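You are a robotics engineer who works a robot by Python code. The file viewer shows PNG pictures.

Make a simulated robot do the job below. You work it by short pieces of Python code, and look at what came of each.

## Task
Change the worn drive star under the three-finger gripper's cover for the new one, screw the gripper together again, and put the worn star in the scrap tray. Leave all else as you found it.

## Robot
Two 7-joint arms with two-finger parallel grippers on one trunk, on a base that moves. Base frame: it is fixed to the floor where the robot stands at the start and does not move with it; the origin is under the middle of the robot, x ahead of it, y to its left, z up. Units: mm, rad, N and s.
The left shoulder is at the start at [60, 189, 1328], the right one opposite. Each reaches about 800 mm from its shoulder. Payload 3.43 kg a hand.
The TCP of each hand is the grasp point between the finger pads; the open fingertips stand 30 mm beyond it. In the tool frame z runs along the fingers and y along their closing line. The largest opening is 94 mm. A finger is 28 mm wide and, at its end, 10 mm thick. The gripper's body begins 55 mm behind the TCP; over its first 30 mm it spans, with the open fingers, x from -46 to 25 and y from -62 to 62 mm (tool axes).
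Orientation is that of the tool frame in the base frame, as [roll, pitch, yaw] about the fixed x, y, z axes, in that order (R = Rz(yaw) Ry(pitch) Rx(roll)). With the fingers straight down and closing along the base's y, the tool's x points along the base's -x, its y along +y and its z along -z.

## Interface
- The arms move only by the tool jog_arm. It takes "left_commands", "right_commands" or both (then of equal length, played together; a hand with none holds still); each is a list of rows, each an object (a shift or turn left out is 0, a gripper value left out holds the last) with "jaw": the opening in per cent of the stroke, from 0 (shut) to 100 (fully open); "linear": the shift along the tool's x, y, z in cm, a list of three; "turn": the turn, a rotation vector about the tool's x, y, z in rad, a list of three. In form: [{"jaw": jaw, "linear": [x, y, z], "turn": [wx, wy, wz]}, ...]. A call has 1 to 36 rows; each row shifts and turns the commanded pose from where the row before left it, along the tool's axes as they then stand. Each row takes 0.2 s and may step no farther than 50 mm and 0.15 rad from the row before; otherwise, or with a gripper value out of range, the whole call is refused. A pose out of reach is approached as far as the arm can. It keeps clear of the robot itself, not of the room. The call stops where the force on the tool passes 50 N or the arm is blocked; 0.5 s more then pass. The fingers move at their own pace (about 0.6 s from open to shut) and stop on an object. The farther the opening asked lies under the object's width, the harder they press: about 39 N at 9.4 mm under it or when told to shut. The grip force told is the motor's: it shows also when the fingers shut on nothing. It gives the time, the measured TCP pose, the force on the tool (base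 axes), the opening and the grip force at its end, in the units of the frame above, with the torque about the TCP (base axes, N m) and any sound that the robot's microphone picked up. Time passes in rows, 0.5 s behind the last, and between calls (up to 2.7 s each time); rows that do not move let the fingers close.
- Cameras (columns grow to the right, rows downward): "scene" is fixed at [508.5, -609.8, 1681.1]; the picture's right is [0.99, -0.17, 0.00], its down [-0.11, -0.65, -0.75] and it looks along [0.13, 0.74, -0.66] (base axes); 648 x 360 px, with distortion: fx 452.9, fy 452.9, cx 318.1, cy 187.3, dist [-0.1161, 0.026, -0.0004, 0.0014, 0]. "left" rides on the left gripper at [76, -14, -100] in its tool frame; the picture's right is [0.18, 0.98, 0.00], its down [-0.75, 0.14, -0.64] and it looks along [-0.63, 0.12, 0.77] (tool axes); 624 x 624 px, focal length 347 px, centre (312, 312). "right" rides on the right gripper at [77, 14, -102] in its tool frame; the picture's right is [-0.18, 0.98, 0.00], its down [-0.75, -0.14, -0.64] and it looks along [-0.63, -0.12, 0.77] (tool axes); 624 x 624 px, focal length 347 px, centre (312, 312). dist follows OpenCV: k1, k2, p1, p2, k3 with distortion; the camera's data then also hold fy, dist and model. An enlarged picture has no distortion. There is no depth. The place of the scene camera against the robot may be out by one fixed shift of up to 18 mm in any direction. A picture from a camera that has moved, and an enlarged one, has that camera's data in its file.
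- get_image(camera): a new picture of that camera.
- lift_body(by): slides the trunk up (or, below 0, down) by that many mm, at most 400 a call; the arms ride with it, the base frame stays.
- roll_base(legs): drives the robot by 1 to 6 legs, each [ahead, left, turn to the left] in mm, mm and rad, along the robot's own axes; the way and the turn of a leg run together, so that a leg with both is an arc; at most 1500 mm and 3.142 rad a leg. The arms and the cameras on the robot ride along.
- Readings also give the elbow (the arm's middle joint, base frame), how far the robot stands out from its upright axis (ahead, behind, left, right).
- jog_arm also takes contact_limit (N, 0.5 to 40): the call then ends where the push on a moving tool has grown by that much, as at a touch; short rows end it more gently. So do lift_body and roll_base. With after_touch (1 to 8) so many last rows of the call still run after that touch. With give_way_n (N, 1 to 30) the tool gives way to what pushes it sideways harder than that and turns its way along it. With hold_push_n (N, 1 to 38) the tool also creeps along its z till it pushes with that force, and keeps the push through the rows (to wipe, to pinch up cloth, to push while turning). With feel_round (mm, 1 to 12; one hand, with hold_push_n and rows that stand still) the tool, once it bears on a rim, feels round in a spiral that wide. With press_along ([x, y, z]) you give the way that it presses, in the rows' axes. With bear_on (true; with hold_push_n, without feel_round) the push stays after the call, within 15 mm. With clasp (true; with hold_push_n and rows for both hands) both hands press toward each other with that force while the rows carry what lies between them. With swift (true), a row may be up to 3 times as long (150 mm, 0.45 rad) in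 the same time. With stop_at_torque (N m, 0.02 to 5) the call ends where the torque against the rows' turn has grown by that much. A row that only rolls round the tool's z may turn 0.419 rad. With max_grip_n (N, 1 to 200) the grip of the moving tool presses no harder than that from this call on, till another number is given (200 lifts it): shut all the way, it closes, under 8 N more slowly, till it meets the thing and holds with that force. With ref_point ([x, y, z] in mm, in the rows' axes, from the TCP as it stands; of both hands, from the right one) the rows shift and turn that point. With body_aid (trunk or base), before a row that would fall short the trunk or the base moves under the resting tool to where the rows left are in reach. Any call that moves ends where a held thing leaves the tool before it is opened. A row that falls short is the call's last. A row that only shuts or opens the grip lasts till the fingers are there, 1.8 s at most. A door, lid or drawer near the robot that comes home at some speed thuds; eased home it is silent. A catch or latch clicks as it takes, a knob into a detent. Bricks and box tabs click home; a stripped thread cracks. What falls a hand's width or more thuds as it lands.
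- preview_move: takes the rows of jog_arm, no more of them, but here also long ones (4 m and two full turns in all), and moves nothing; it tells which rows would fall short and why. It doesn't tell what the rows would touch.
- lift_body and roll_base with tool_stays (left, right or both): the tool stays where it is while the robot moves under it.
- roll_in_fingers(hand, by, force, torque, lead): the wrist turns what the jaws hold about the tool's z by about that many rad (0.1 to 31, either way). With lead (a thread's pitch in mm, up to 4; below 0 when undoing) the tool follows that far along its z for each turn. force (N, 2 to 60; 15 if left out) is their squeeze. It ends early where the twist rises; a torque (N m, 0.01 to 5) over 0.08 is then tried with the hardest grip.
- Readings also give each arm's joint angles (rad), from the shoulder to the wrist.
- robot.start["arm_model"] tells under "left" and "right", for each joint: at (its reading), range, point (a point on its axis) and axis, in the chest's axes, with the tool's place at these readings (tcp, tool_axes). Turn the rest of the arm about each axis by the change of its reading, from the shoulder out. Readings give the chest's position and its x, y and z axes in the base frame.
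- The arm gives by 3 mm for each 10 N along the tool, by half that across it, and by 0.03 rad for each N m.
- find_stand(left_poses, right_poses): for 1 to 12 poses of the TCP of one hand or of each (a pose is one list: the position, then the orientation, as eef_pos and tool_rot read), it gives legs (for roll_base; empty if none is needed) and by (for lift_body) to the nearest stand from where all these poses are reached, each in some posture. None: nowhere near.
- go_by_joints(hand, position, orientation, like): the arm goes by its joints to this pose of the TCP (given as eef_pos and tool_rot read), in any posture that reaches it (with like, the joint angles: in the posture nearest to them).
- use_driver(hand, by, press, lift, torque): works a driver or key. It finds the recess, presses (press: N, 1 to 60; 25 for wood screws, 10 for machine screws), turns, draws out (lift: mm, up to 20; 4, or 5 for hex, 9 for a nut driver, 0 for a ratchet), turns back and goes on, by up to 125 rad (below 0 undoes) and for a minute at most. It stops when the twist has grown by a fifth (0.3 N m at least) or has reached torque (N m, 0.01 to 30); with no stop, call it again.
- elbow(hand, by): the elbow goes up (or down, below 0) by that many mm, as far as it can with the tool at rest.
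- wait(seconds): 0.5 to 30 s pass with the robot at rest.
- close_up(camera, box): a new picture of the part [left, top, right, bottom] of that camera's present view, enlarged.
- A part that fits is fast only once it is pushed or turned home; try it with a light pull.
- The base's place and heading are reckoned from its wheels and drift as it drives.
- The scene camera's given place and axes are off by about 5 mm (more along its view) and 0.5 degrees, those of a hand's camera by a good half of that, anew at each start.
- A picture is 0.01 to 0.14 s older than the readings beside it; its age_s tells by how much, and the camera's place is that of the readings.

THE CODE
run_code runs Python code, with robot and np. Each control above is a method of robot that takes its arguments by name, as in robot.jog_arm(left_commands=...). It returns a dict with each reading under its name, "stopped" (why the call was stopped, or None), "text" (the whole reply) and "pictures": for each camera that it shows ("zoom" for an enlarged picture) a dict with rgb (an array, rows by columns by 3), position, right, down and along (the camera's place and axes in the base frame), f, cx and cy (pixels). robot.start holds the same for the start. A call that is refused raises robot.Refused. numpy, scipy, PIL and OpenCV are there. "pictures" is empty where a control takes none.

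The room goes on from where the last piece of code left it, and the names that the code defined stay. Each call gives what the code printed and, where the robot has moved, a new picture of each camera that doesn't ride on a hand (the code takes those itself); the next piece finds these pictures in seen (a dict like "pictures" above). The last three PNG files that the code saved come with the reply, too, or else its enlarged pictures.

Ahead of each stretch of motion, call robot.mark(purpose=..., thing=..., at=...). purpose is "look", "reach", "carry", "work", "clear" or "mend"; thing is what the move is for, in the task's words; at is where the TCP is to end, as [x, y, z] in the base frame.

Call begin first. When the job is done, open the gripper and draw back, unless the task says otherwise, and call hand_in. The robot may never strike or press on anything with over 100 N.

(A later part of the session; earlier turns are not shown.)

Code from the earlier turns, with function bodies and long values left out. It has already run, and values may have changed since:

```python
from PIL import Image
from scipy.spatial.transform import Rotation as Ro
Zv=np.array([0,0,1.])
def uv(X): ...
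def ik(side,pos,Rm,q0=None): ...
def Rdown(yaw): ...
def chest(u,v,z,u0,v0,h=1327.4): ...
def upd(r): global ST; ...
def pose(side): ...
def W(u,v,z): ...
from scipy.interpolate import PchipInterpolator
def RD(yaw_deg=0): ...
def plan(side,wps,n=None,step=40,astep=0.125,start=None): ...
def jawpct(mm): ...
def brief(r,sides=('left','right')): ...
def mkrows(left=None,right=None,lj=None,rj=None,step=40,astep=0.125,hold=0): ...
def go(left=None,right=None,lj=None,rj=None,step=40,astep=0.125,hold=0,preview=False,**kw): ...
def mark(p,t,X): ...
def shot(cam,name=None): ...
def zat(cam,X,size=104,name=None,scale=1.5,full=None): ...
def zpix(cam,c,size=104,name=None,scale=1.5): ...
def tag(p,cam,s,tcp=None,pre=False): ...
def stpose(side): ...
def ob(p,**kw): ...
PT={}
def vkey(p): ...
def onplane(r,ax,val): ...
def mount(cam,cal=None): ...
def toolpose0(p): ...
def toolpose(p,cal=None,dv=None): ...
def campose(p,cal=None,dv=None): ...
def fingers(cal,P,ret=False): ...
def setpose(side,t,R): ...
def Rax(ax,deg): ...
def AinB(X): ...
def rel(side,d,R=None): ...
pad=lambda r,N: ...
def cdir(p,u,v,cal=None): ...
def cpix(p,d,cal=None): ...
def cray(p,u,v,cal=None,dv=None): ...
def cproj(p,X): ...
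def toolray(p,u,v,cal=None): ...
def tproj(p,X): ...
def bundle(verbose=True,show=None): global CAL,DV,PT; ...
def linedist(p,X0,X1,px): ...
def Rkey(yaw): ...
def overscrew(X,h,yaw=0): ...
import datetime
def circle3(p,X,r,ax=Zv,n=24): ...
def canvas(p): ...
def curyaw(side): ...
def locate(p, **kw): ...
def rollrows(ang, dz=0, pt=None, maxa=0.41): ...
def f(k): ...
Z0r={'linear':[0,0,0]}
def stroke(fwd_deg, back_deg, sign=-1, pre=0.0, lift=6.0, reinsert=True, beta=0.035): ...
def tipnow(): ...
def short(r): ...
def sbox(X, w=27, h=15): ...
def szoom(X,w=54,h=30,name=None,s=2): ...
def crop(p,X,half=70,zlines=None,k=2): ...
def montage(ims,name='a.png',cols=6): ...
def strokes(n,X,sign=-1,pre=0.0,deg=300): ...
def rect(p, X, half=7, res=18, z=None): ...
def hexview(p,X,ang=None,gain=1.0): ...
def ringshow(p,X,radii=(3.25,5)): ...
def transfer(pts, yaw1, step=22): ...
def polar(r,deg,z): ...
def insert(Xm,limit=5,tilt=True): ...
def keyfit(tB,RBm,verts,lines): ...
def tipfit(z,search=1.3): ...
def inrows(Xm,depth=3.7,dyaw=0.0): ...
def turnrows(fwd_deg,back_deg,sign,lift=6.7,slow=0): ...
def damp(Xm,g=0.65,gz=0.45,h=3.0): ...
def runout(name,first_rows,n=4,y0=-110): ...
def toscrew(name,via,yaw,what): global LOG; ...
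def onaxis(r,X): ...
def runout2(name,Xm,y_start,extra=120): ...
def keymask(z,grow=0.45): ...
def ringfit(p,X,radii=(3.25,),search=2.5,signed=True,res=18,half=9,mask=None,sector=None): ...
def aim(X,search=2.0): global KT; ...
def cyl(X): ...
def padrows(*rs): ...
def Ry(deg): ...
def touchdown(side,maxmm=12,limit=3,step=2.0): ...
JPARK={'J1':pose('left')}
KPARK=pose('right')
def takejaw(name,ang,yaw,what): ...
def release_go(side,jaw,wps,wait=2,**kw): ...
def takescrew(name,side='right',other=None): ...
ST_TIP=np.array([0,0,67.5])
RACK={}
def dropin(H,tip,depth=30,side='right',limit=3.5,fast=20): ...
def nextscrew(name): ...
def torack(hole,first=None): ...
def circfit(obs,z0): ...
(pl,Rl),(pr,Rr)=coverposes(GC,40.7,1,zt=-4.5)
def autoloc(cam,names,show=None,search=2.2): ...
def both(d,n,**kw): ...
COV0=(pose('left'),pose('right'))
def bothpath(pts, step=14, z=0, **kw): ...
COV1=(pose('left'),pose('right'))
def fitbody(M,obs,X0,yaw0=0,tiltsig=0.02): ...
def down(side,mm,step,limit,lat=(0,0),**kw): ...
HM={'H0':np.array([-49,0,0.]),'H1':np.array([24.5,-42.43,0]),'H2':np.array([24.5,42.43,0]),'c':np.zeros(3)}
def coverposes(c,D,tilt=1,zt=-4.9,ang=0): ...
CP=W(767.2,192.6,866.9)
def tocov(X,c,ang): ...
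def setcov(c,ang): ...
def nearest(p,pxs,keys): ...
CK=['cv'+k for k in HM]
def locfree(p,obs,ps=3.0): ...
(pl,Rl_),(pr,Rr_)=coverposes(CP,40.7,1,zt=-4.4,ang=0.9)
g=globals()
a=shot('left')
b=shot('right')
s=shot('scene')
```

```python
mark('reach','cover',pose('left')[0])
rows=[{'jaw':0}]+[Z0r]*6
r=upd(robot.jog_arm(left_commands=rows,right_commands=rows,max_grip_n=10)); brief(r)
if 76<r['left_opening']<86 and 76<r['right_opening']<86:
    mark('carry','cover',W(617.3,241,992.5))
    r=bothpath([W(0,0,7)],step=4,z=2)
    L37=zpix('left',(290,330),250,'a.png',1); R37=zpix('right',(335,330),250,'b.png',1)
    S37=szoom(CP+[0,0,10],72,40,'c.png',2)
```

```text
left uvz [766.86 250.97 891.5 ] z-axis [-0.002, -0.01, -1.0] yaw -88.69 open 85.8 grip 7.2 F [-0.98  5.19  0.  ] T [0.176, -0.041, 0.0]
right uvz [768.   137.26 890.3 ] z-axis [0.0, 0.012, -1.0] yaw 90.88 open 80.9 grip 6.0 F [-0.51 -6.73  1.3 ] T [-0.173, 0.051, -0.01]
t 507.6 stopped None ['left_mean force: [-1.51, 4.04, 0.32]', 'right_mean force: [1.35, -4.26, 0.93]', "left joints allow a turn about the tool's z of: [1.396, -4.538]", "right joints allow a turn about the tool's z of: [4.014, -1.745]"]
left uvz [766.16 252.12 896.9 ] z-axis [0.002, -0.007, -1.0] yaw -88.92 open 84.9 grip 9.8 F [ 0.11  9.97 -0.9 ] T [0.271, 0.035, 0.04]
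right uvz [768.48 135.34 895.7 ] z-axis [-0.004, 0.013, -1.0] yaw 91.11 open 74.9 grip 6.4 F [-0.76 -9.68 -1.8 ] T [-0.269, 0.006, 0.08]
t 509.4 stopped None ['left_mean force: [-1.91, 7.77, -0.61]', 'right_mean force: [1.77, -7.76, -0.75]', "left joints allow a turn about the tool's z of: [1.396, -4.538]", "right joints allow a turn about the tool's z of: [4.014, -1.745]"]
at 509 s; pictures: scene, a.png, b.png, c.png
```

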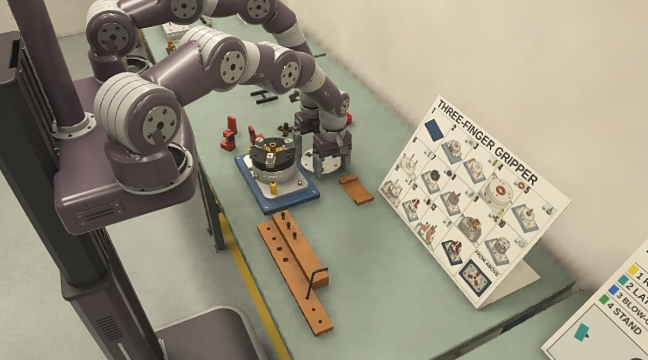

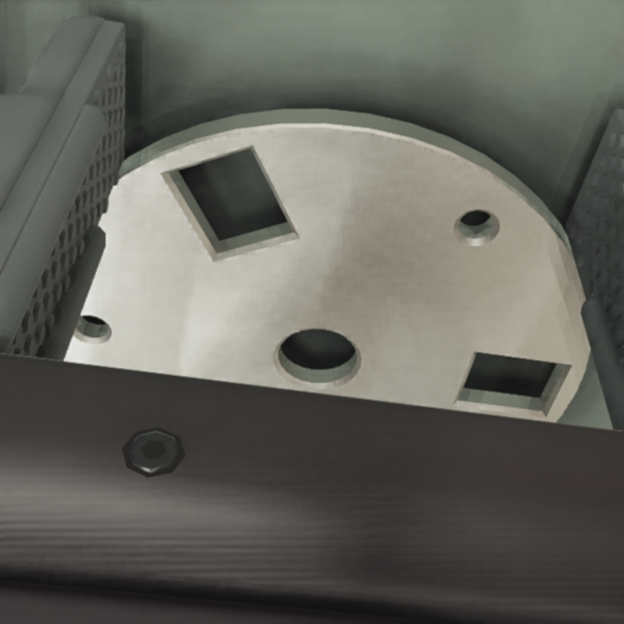

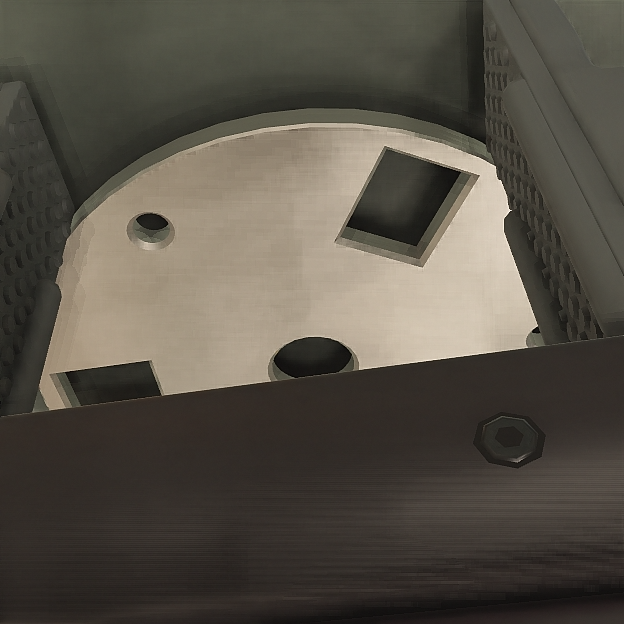

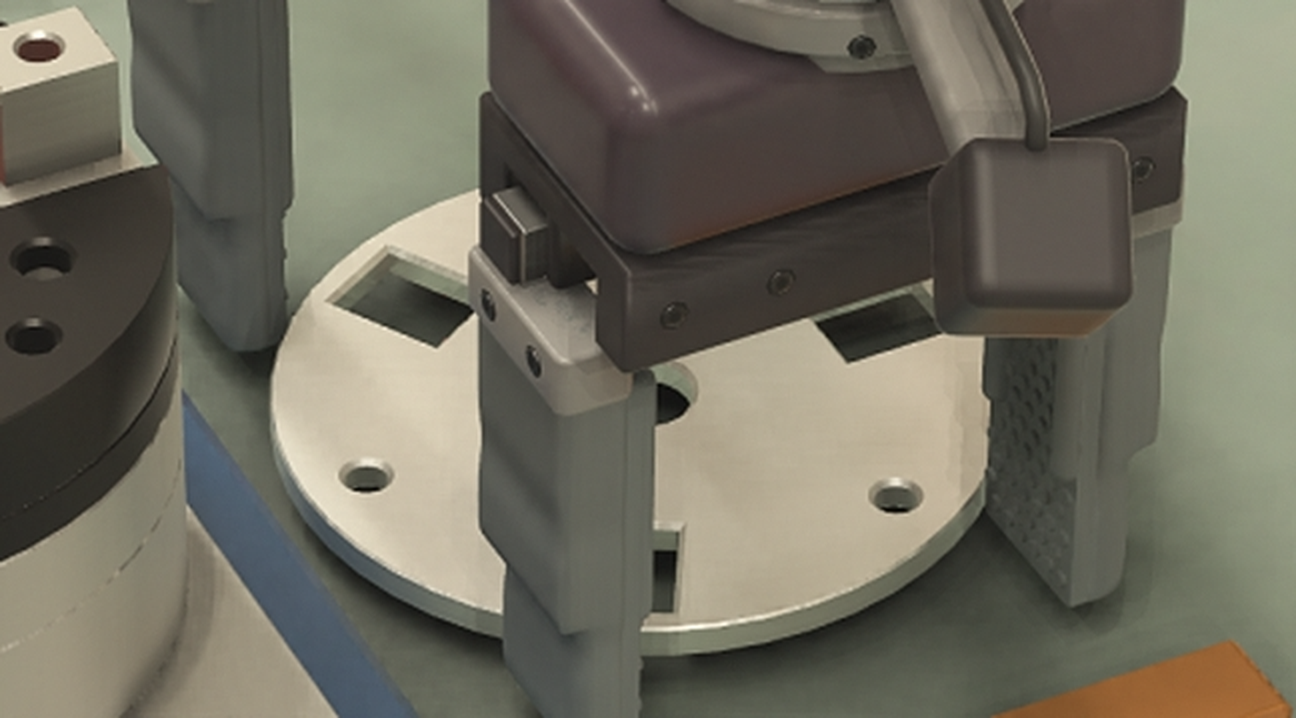

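```python
r=upd(robot.wait(seconds=0.5)); brief(r)
L38=zpix('left',(290,330),250,'a.png',1.5); R38=zpix('right',(335,330),250,'b.png',1.5)
print(COV0 if 'COV0' in globals() else None)
print([ (uv(c[0]) if hasattr(c,'__len__') and len(c)==2 else c) for c in (COV1 if isinstance(COV1,(list,tuple)) else COV1.values())])
```

```text
left uvz [765.77 252.23 896.8 ] z-axis [0.002, -0.005, -1.0] yaw -89.04 open 84.9 grip 10.0 F [-0.41  9.6  -0.9 ] T [0.296, 0.049, 0.07]
right uvz [768.03 135.58 895.6 ] z-axis [-0.002, 0.006, -1.0] yaw 91.17 open 74.8 grip 6.4 F [  0.15 -10.15  -1.  ] T [-0.253, -0.009, 0.01]
t 509.9 stopped None ['left_mean force: [-2.06, 9.18, -0.97]', 'right_mean force: [2.76, -8.95, -0.8]']
((array([523.7, 407.6, 993.8]), array([[-0.28,  0.96,  0.  ],
       [ 0.96,  0.28, -0.01],
       [-0.01, -0.  , -1.  ]])), (array([554.7, 296.9, 992. ]), array([[ 0.28, -0.96, -0.01],
       [-0.96, -0.28,  0.01],
       [-0.01,  0.01, -1.  ]])))
[array([767.69, 253.44, 893.1 ]), array([768.16, 132.83, 890.7 ])]
at 510 s; pictures: scene, a.png, b.png
```

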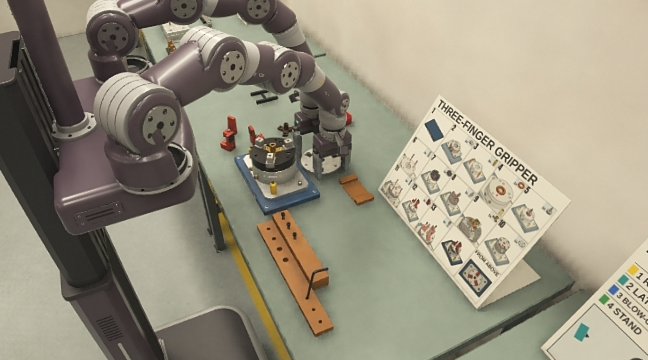

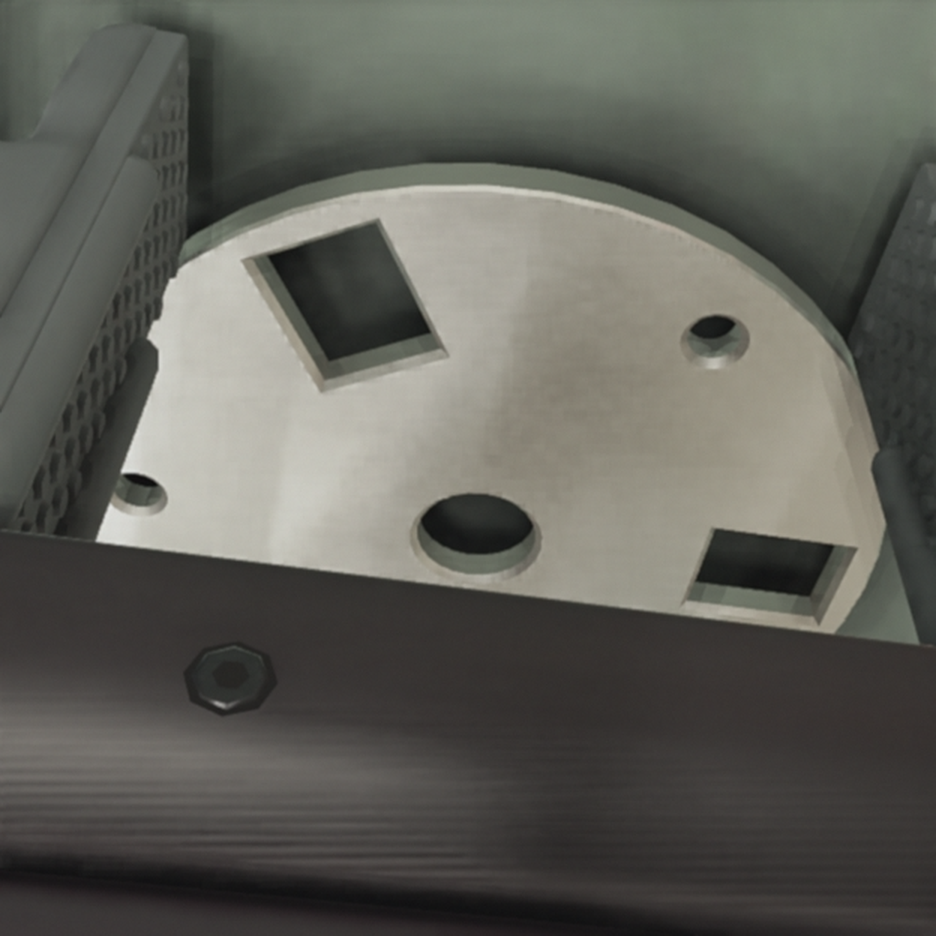

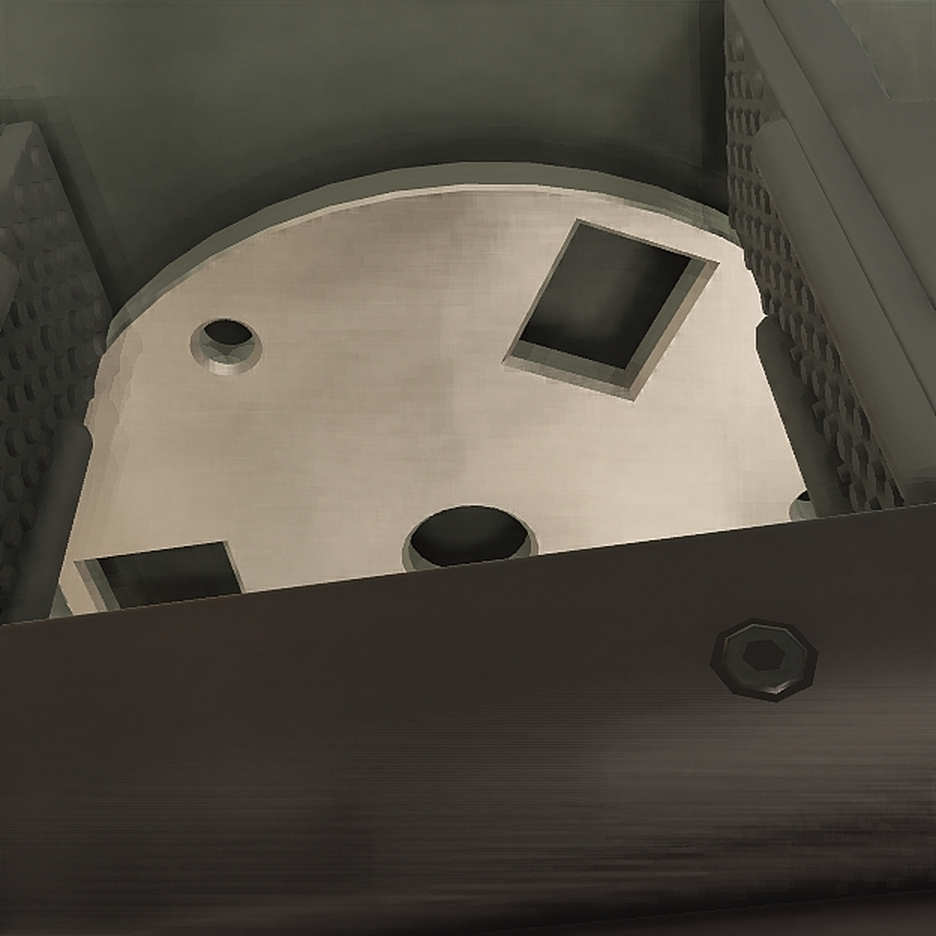

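```python
lpx=[(715,341),(139,495),(476,537),(241,260),(380,218),(449,354),(322,392),(709,528),(857,545),(823,626),(680,606)]
rpx=[(226,347),(578,219),(719,263),(634,401),(501,362),(228,541),(74,560)]
setcov(W(767.2,196,872),0.9)
ol=nearest(L38,[np.array(x) for x in lpx],CK); orr=nearest(R38,[np.array(x) for x in rpx],CK); print(list(ol),list(orr))
X0=W(767.2,196,872)
Xl,Rcl=fitbody(HM,[(L38,k[2:],px) for k,px in ol.items()],X0,tiltsig=0.05)
Xr,Rcr=fitbody(HM,[(R38,k[2:],px) for k,px in orr.items()],X0,tiltsig=0.05)
Xb,Rcb=fitbody(HM,[(L38,k[2:],px) for k,px in ol.items()]+[(R38,k[2:],px) for k,px in orr.items()],X0,tiltsig=0.05)
for sd,z_,X_ in(('left',L38,Xl),('right',R38,Xr)):
    t,R=toolpose(z_); print(sd,uv(t),'cover in tool',R.T@(X_-t))
```

```text
['cvH2', 'cvH0', 'cvc', 'cvw1op', 'cvw1om', 'cvw1im', 'cvw1ip', 'cvw0ip', 'cvw0op', 'cvw0om', 'cvw0im'] ['cvH1', 'cvw2op', 'cvw2om', 'cvw2im', 'cvw2ip', 'cvw0im', 'cvw0om']
pos [767.06 195.67 870.48] rot deg (u,v,z) [ 0.44 -0.25  0.93] res px [-1.6  0.3  0.1 -0.7  0.8  1.8  0.1 -0.6 -0.6 -0.8  1.3  2.5 -0.5  0.1  2.3 -2.6  1.6  0.4 -4.3 -1.1 -0.5  1.1]
pos [766.68 197.18 870.34] rot deg (u,v,z) [ 0.25 -0.09  0.79] res px [ 1.4  0.5 -1.  -0.8  0.9 -0.4 -0.1  0.1 -0.2  1.8 -0.7 -1.4 -0.   0.4]
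pos [766.81 196.53 871.34] rot deg (u,v,z) [0.7  0.1  0.65] res px [ 0.5  0.1 -3.6 -0.7 -0.1  1.8 -1.6 -1.7 -0.5 -1.9  1.3  2.1 -1.9 -0.2  2.7 -2.6  2.4  0.3 -4.4 -1.4 -0.9  1.  -0.7 -1.1 -0.7 -2.2  2.  -0.6  0.2  1.2 -0.7
  1.8 -3.3 -0.6 -3.4  0.5]
left [765.82 252.11 896.5 ] cover in tool [-56.3    0.21  26.33]
right [767.99 136.16 895.91] cover in tool [-60.83   0.01  26.05]
at 510 s; pictures: none, as the robot has not moved
```

```python
RCMD={'left':Rl_.copy(),'right':Rr_.copy()}
def bothrigid(pts,c0,dang=0,step=14,z=0,**kw):
    P=np.array([np.zeros(3)]+[np.array(p,float) for p in pts]); s=np.r_[0,np.cumsum(np.linalg.norm(np.diff(P,axis=0),axis=1)+1e-3)]
    Pl=np.array([uv(p) for p in P]); f=PchipInterpolator(s,Pl) if len(P)>2 else (lambda x:Pl[1]*x/s[-1])
    N=int(np.ceil(s[-1]/step))+(1 if s[-1]>step else 0); w=np.ones(N)
    if N>=4: w[0]=w[-1]=0.4; w[1]=w[-2]=0.8
    t=np.r_[0,np.minimum(np.cumsum(w)/w.sum()*s[-1],s[-1])]; c={}
    for sd in('left','right'):
        p0=pose(sd)[0]; R0=RCMD[sd]; rows=[]; pp,Rp=p0,R0
        for x in t[1:]:
            Rz=Rax(Zv,dang*x/s[-1]); p=c0+W(*f(x))+Rz@(p0-c0); R=Rz@R0
            rows.append({'linear':[float(v) for v in Rp.T@(p-pp)/10],'turn':[float(v) for v in Ro.from_matrix(Rp.T@R).as_rotvec()]}); pp,Rp=p,R
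        RCMD[sd]=Rp; c[sd+'_commands']=rows+[Z0r]*z
    r=upd(robot.jog_arm(**c,**kw)); brief(r); return r
c0=W(766.9,196.4,870.4)
mark('carry','cover',W(617.3,241.5,993))
r=bothrigid([W(0,0,50),W(-6,0,105),W(-40,-3,130),W(-120,-8.5,131),W(-149.6,-10.7,123)],c0,dang=-0.85,step=16,z=2)
L39=zpix('left',(290,310),260,'a.png',1.5); R39=zpix('right',(335,310),260,'b.png',1.5); S39=szoom(W(617.3,185.7,975),72,40,'c.png',2)
```

```text
left uvz [ 617.55  241.11 1019.4 ] z-axis [0.003, -0.006, -1.0] yaw -89.78 open 84.8 grip 8.7 F [-0.41 11.38 -0.5 ] T [0.349, 0.054, -0.11]
right uvz [ 617.72  123.4  1019.1 ] z-axis [0.001, 0.001, -1.0] yaw 90.2 open 72.1 grip 6.7 F [  0.05 -11.9   -0.6 ] T [-0.312, -0.034, 0.02]
t 514.0 stopped None ['left_mean force: [-4.71, 10.34, -1.22]', 'right_mean force: [4.64, -10.72, -0.7]', "left joints allow a turn about the tool's z of: [1.396, -5.236]", "right joints allow a turn about the tool's z of: [4.014, -1.92]"]
at 516 s; pictures: scene, a.png, b.png, c.png
```

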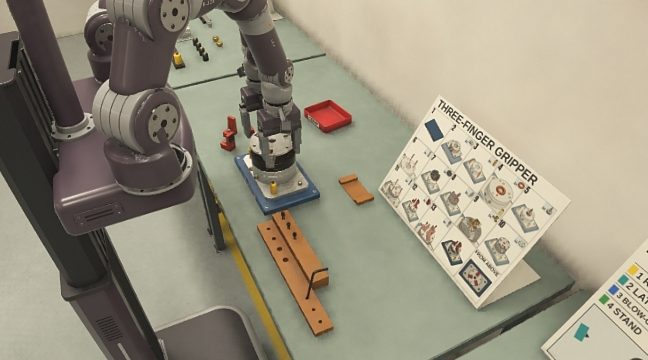

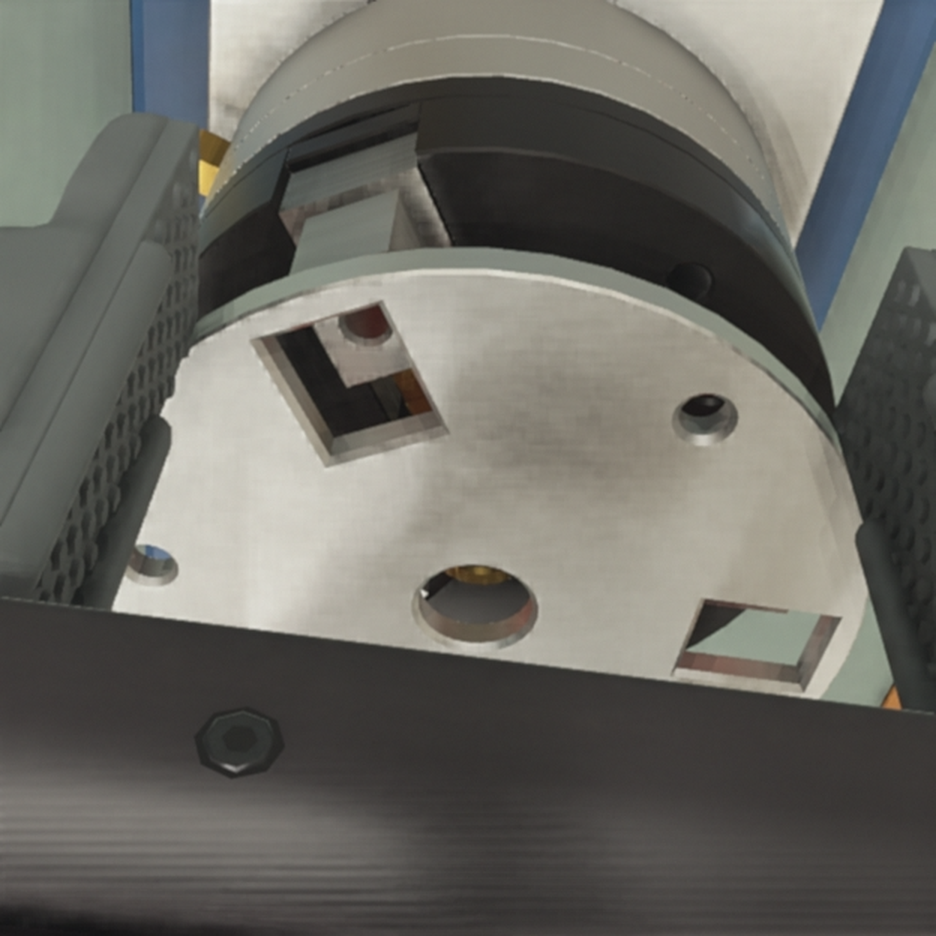

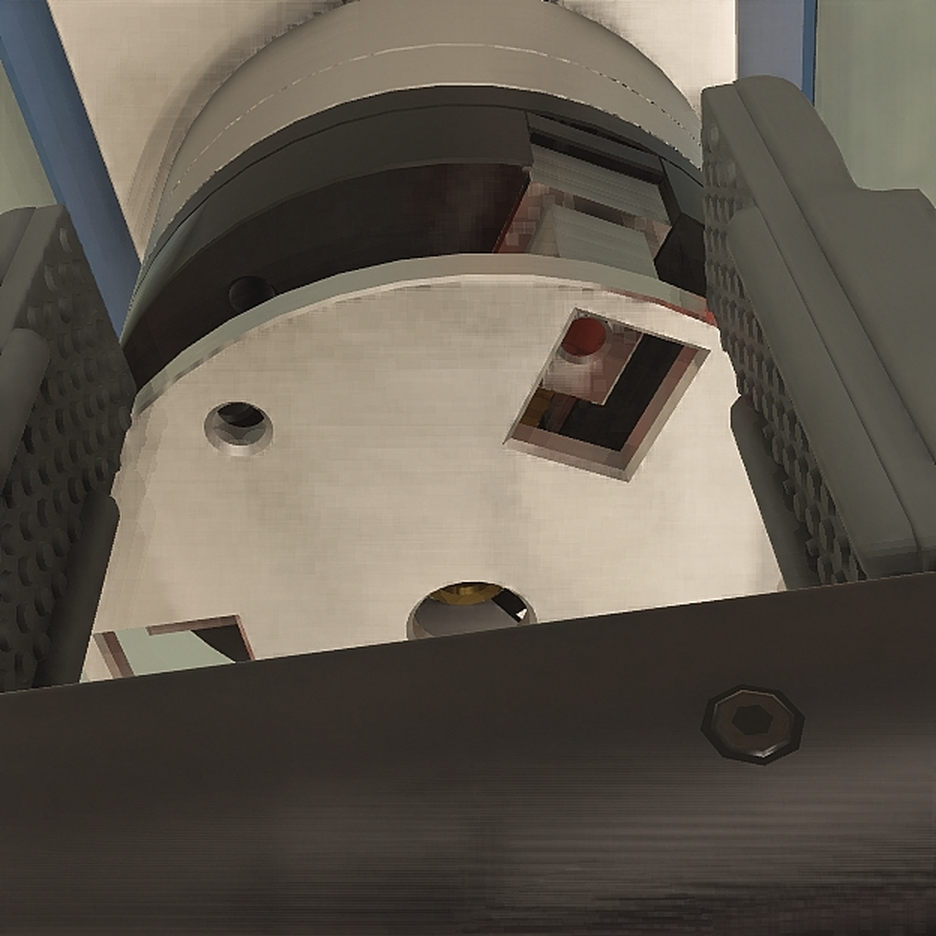

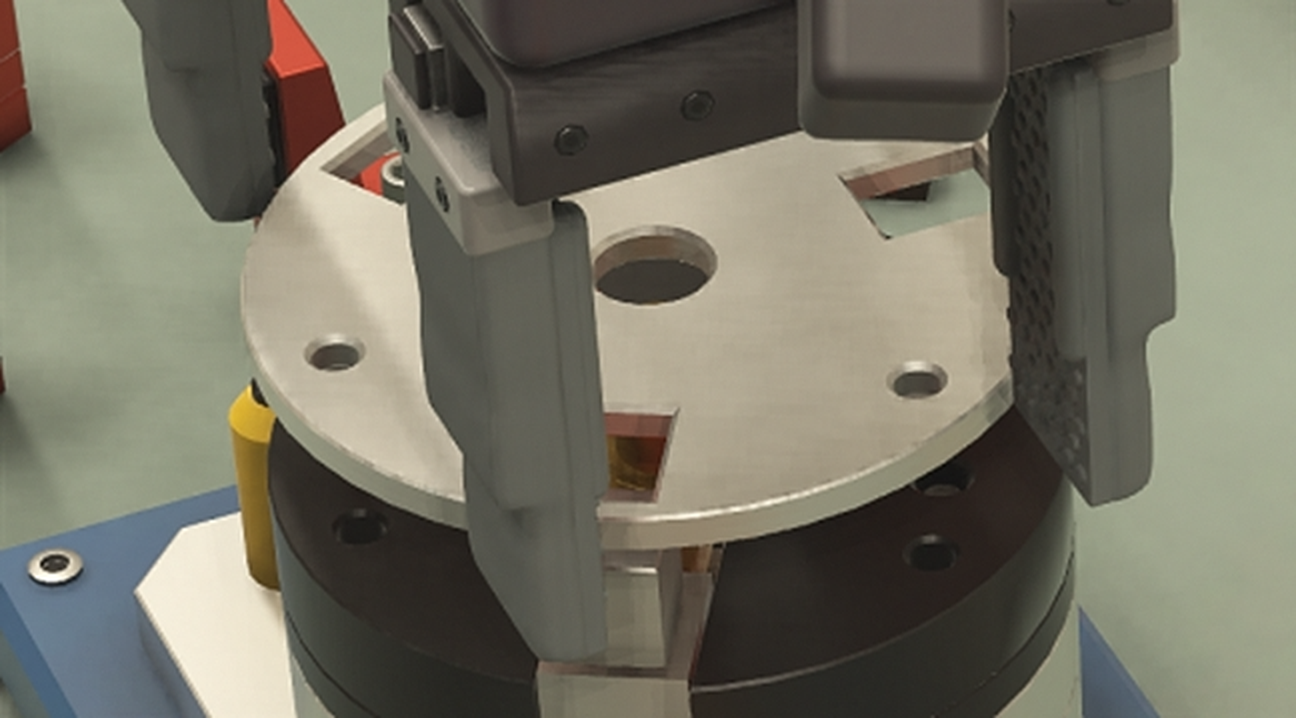

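```python
tl,Rtl=autoloc('left',['Bnl','Bfl'],show='a.png'); tr,Rtr=autoloc('right',['Bnr','Bfr'],show='b.png')
for p_,ks in((L39,['P1','G2']),(R39,['P2','G1']),(S39,['G0','G1'])):
    print(p_['cam'],{k:cproj(p_,PT[k]).round(1).tolist() for k in ks})
lpx=[(705,420),(150,565),(476,606),(248,339),(383,300),(450,433),(328,466),(703,598),(841,616),(806,692),(671,675)]
rpx=[(239,428),(576,307),(712,349),(628,482),(502,441),(240,614),(92,633)]
spx=[(334,353),(917,380),(655,264),(836,176),(680,407),(319,170)]
X0=W(617.3,185.7,993); setcov(X0,0)
ol=nearest(L39,[np.array(x) for x in lpx],CK); orr=nearest(R39,[np.array(x) for x in rpx],CK); os_=nearest(S39,[np.array(x) for x in spx],CK); print(list(ol),list(orr),list(os_))
O=lambda p,o:[(p,k[2:],px) for k,px in o.items()]
for ob_ in (O(L39,ol),O(R39,orr),O(S39,os_),O(L39,ol)+O(R39,orr)+O(S39,os_)):
    Xc,Rc_=fitbody(HM,ob_,X0,tiltsig=0.05)
```

```text
left autoloc dv [-0.44 -0.22 -0.7 ] res [0.08 0.11]
right autoloc dv [ 0.06  0.26 -0.51] res [0.06 0.06]
left {'P1': [366.9, 323.0], 'G2': [689.9, 286.1]}
right {'P2': [583.6, 340.1], 'G1': [250.4, 302.3]}
scene {'G0': [360.0, 526.5], 'G1': [933.3, 552.8]}
['cvH2', 'cvH0', 'cvc', 'cvw1op', 'cvw1om', 'cvw1im', 'cvw1ip', 'cvw0ip', 'cvw0op', 'cvw0om', 'cvw0im'] ['cvH1', 'cvw2op', 'cvw2om', 'cvw2im', 'cvw2ip', 'cvw0im', 'cvw0om'] ['cvH0', 'cvH1', 'cvc', 'cvw0ip', 'cvw2ip', 'cvw1op']
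pos [616.84 185.16 993.29] rot deg (u,v,z) [ 0.72 -0.39  0.01] res px [-0.1 -0.1  0.4 -0.8 -0.2  2.2  1.   0.2 -0.4 -0.7  0.8  0.4 -1.6  1.  -1.  -1.6  3.   0.3 -0.9  0.1 -0.  -0.5]
pos [616.38 185.79 992.96] rot deg (u,v,z) [ 0.41 -0.24 -0.2 ] res px [ 1.3  0.6 -0.7 -1.1 -0.2 -0.1  1.1 -0.5 -0.1  4.2 -1.  -0.7 -0.1 -0.2]
pos [616.95 186.67 992.77] rot deg (u,v,z) [ 0.1  -0.18 -0.28] res px [ 1.3 -0.4 -0.2  0.3 -3.7  2.   1.7 -0.9  0.  -0.5 -0.5  0.1]
pos [616.57 185.39 993.62] rot deg (u,v,z) [ 0.53 -0.11 -0.3 ] res px [-0.1 -0.4 -2.4 -0.8 -1.8  2.5  0.4 -1.  -0.1 -1.9  0.4 -0.1 -2.8  0.5 -2.3 -1.3  1.5  0.5 -2.9  0.6 -1.8  0.  -0.8  0.6 -1.2 -0.9 -0.2  0.8  0.6  0.9 -1.2
  5.  -3.4  0.1 -3.   0.2  1.2 -0.1  0.6  3.  -3.3  2.6  2.5 -0.5  0.5  1.6 -0.7 -1.6]
at 519 s; pictures: a.png, b.png
```

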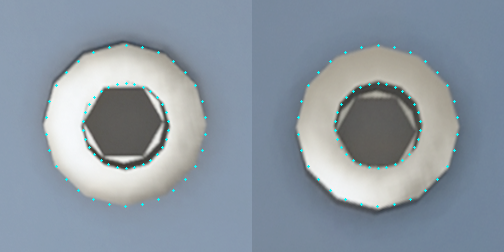

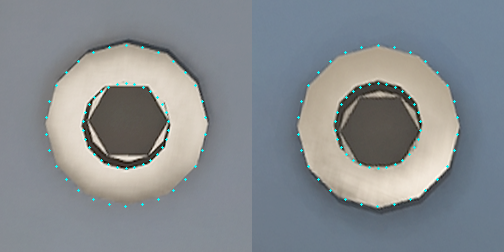

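```python
c0=W(616.7,185.6,993.2)
mark('carry','cover',W(617.6,241.3,993))
r=bothrigid([W(0.6,0.2,-3),W(0.6,0.2,-11.5)],c0,dang=0.15,step=3.5,z=3)
L40=zpix('left',(290,310),260,'a.png',1.5); R40=zpix('right',(335,310),260,'b.png',1.5); S40=szoom(W(617.3,185.7,975),72,40,'c.png',2)
```

```text
left uvz [ 616.52  241.51 1006.6 ] z-axis [0.003, -0.007, -1.0] yaw -89.67 open 84.8 grip 8.6 F [ 0.7  11.99 -0.2 ] T [0.323, -0.001, -0.04]
right uvz [ 616.04  122.64 1008.1 ] z-axis [-0.001, 0.001, -1.0] yaw 90.48 open 72.0 grip 6.1 F [ -1.01 -12.31  -0.8 ] T [-0.305, -0.046, 0.06]
t 520.8 stopped None ['left_mean force: [-3.09, 11.95, -0.5]', 'right_mean force: [3.57, -11.5, -0.77]', "left joints allow a turn about the tool's z of: [1.396, -6.283]", "right joints allow a turn about the tool's z of: [4.014, -1.92]"]
at 523 s; pictures: scene, a.png, b.png, c.png
```

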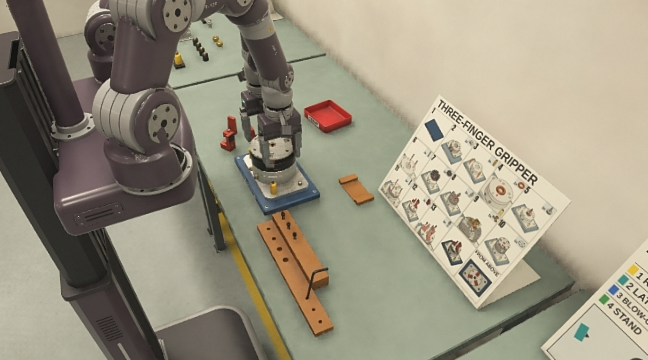

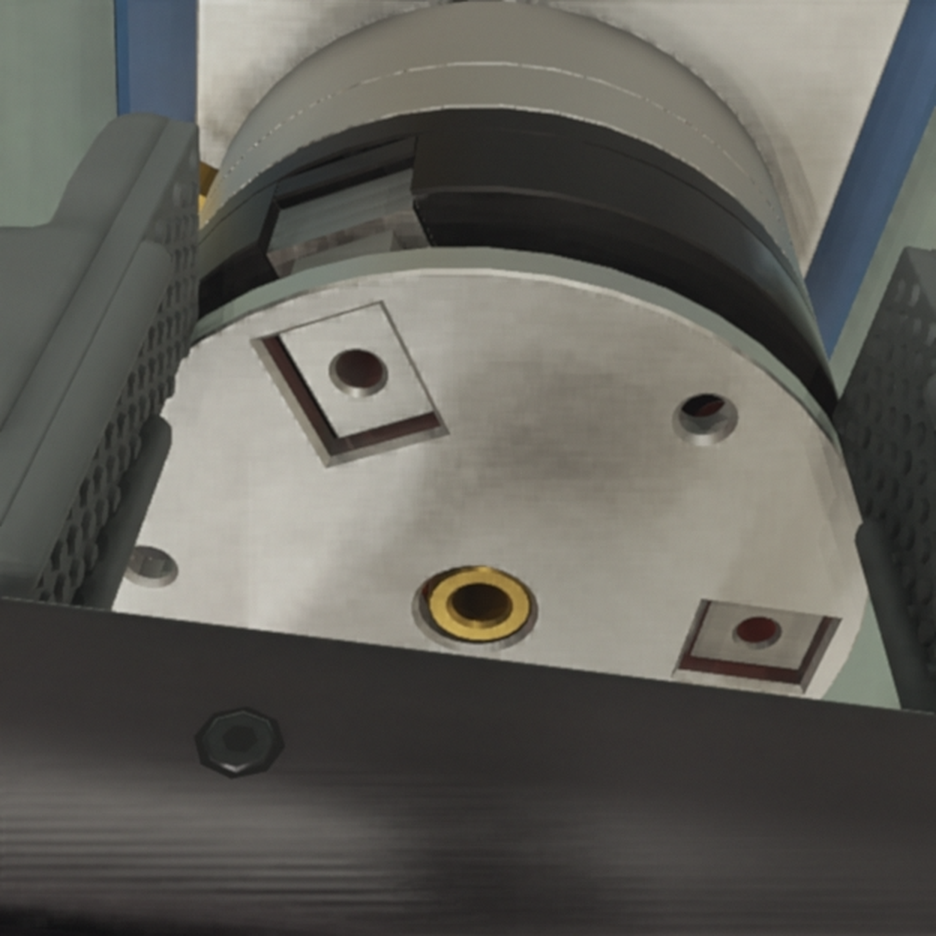

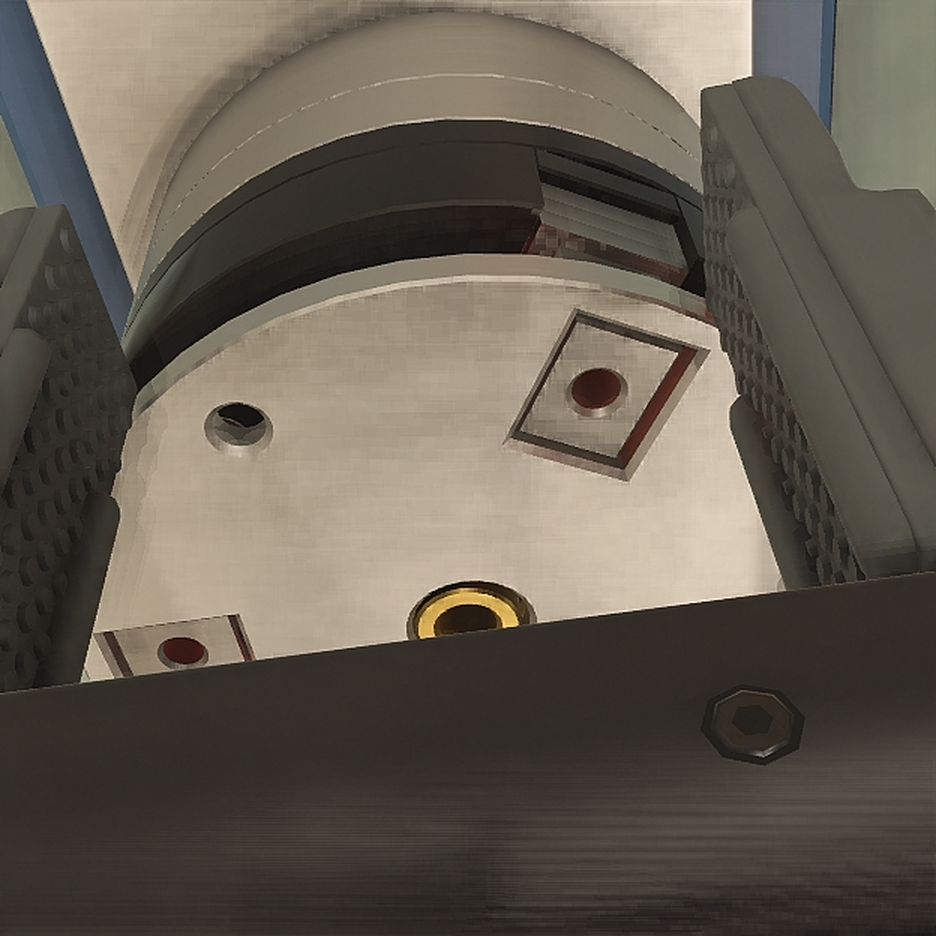

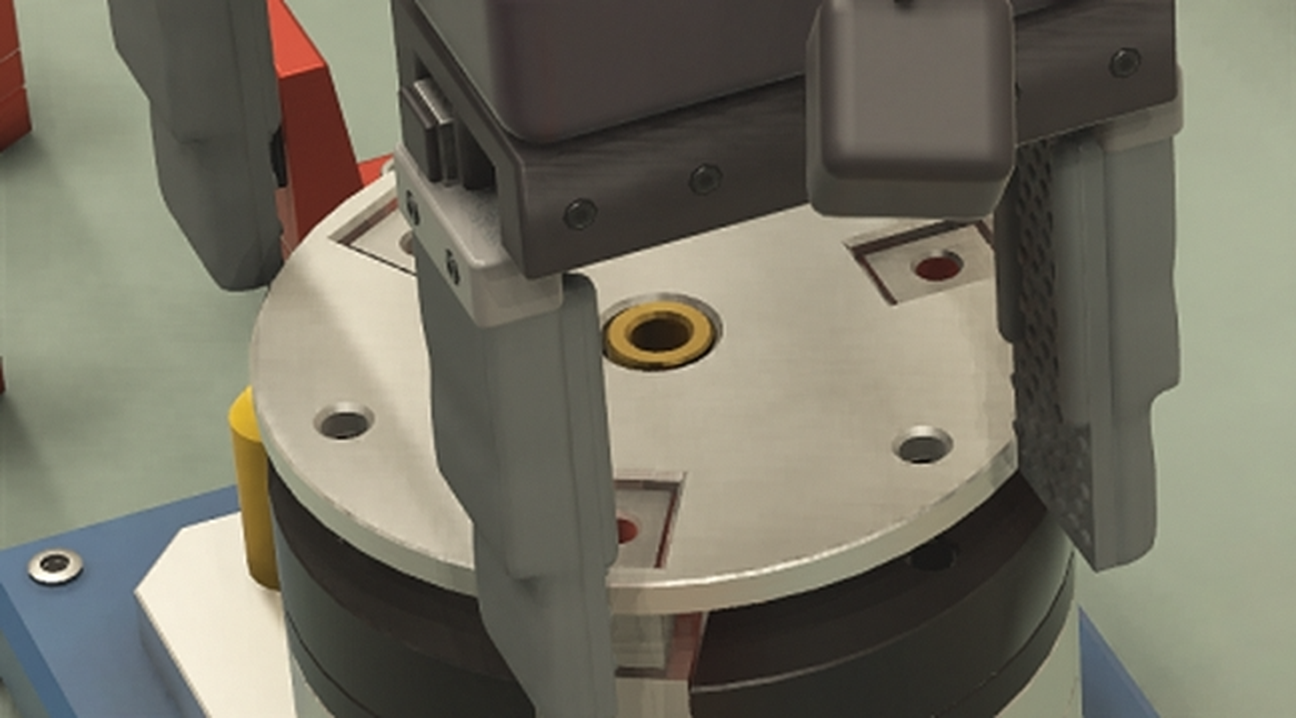

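```python
c0=W(616.9,185.7,981.3)
r=bothrigid([W(0.4,0,-4),W(0.4,0,-14.8)],c0,dang=0,step=3.5,z=3)
L41=zpix('left',(290,310),260,'a.png',1.5); R41=zpix('right',(335,310),260,'b.png',1.5); S41=szoom(W(617.3,185.7,975),72,40,'c.png',2)
for k in('H0','H1'): print(k,cproj(S41,PT[k]))
```

```text
left uvz [617.36 241.89 992.4 ] z-axis [0.001, -0.008, -1.0] yaw -89.55 open 84.5 grip 7.9 F [ 1.   12.63  0.6 ] T [0.379, 0.118, 0.01]
right uvz [617.04 121.1  992.9 ] z-axis [-0.006, 0.007, -1.0] yaw 90.31 open 70.6 grip 7.0 F [  0.85 -13.8    1.  ] T [-0.336, 0.026, 0.05]
t 526.4 stopped None ['left_mean force: [-3.44, 12.87, 0.08]', 'right_mean force: [3.14, -12.35, 0.41]', "left joints allow a turn about the tool's z of: [1.396, -6.283]", "right joints allow a turn about the tool's z of: [4.014, -1.92]"]
H0 [356.52 496.18]
H1 [930.3  521.98]
at 528 s; pictures: scene, a.png, b.png, c.png
```

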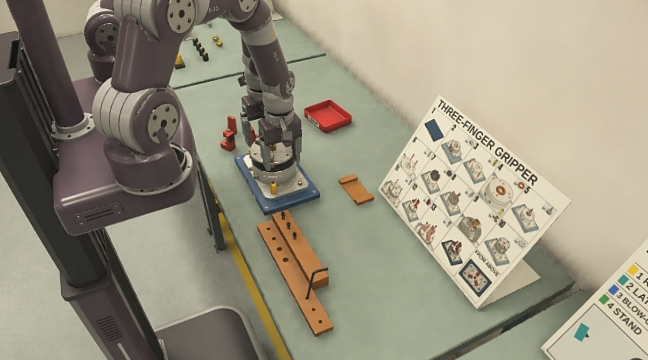

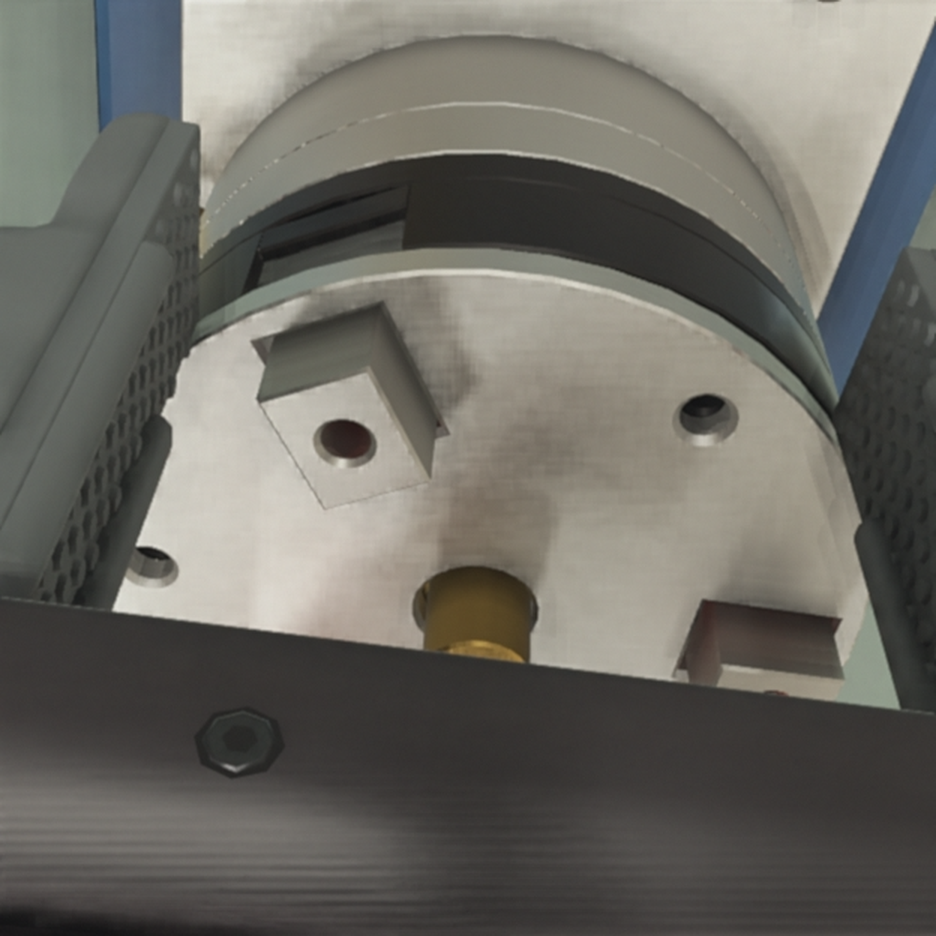

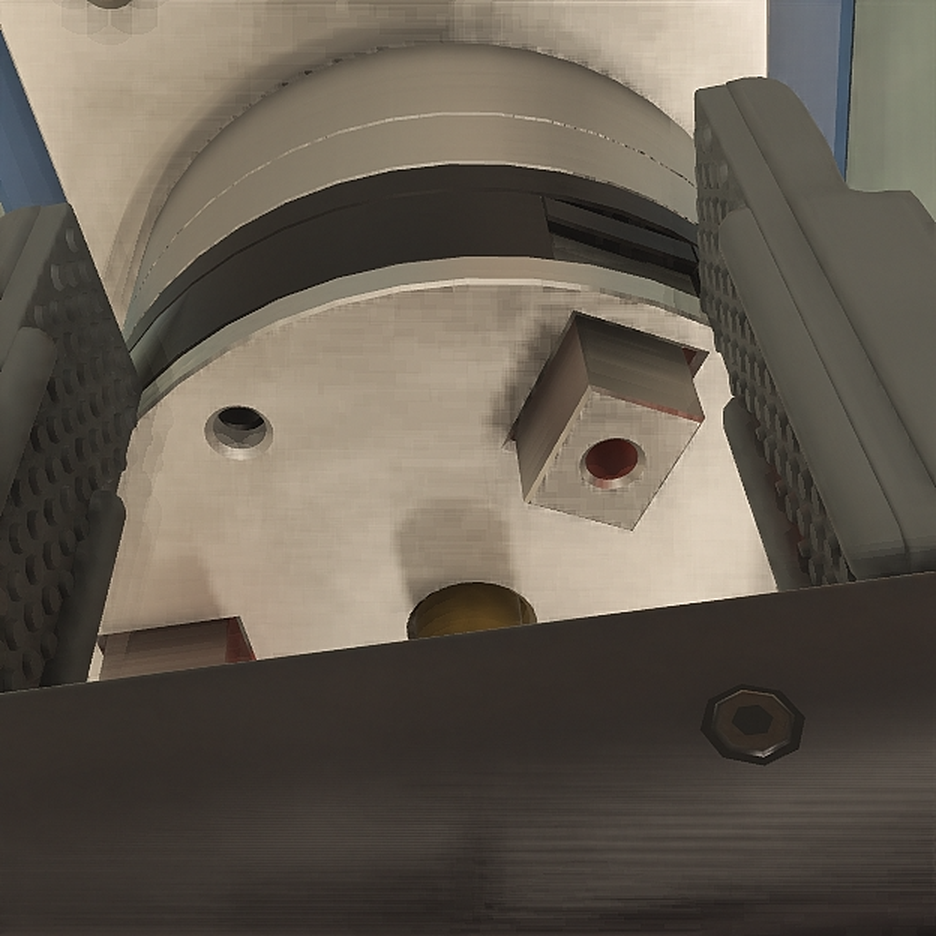

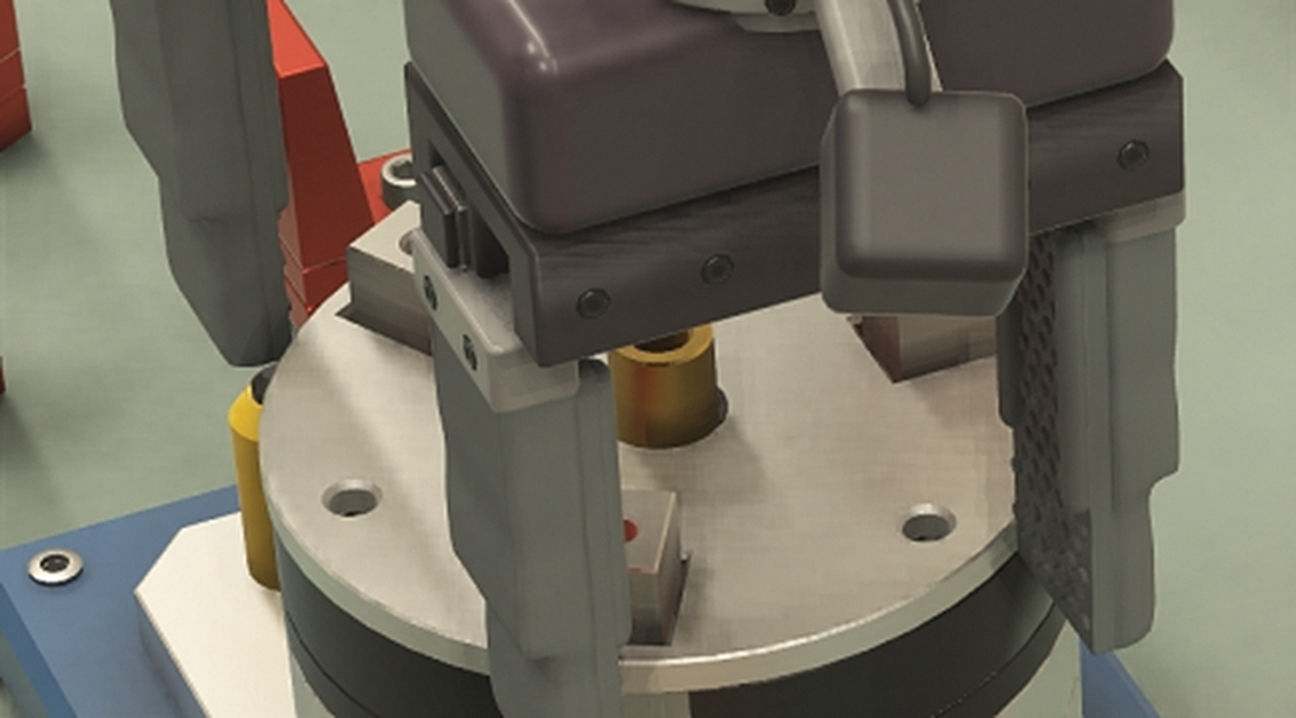

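```python
mark('clear','cover',W(617.5,250,1010))
def rowsb(sd,ds,jaws={}):
    R=RCMD[sd]; out=[]
    for i,d in enumerate(ds):
        q={'linear':[float(x) for x in R.T@W(*d)/10]}
        if i in jaws: q['jaw']=jawpct(jaws[i])
        out.append(q)
    return out
dl=[(0.4,0,0),(0,2,0),(0,3,0),(0,3,0),(0,2,0),(0,1,4),(0,0,10)]
dr=[(a,-b,c) for a,b,c in dl]
r=upd(robot.jog_arm(left_commands=rowsb('left',dl,{0:81.2,4:90}),right_commands=rowsb('right',dr,{0:67.2,4:78}))); brief(r)
S42=szoom(W(617.3,185.7,975),72,40,'c.png',2)
autoloc('left',['Bnl','Bfl','P1','H2'],show='a.png'); autoloc('right',['Bnr','Bfr','P2','H1'],show='b.png')
for k in('H0','H1'):
    X,sc=ringfit(S42,PT[k],radii=(4.5,),signed=False) if False else (None,None); print(k,cproj(S42,PT[k]))
```

```text
left uvz [ 620.3   249.06 1007.  ] z-axis [0.001, -0.012, -1.0] yaw -89.67 open 90.0 grip 0.1 F [ 0.44  0.08 -0.3 ] T [-0.022, -0.004, -0.01]
right uvz [ 619.51  116.   1006.9 ] z-axis [-0.001, 0.019, -1.0] yaw 90.48 open 78.1 grip 0.1 F [-0.06  0.85  0.7 ] T [-0.041, 0.002, -0.03]
t 530.2 stopped None ["left joints allow a turn about the tool's z of: [1.396, -6.283]", "right joints allow a turn about the tool's z of: [4.014, -1.92]"]
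left autoloc dv [-1.19  0.33 -0.35] res [0.19 0.16 0.11 0.76]
right autoloc dv [-0.09  0.12 -0.32] res [0.19 0.13 0.12 0.55]
H0 [356.52 496.18]
H1 [930.3  521.98]
at 530 s; pictures: scene, c.png, a.png, b.png
```

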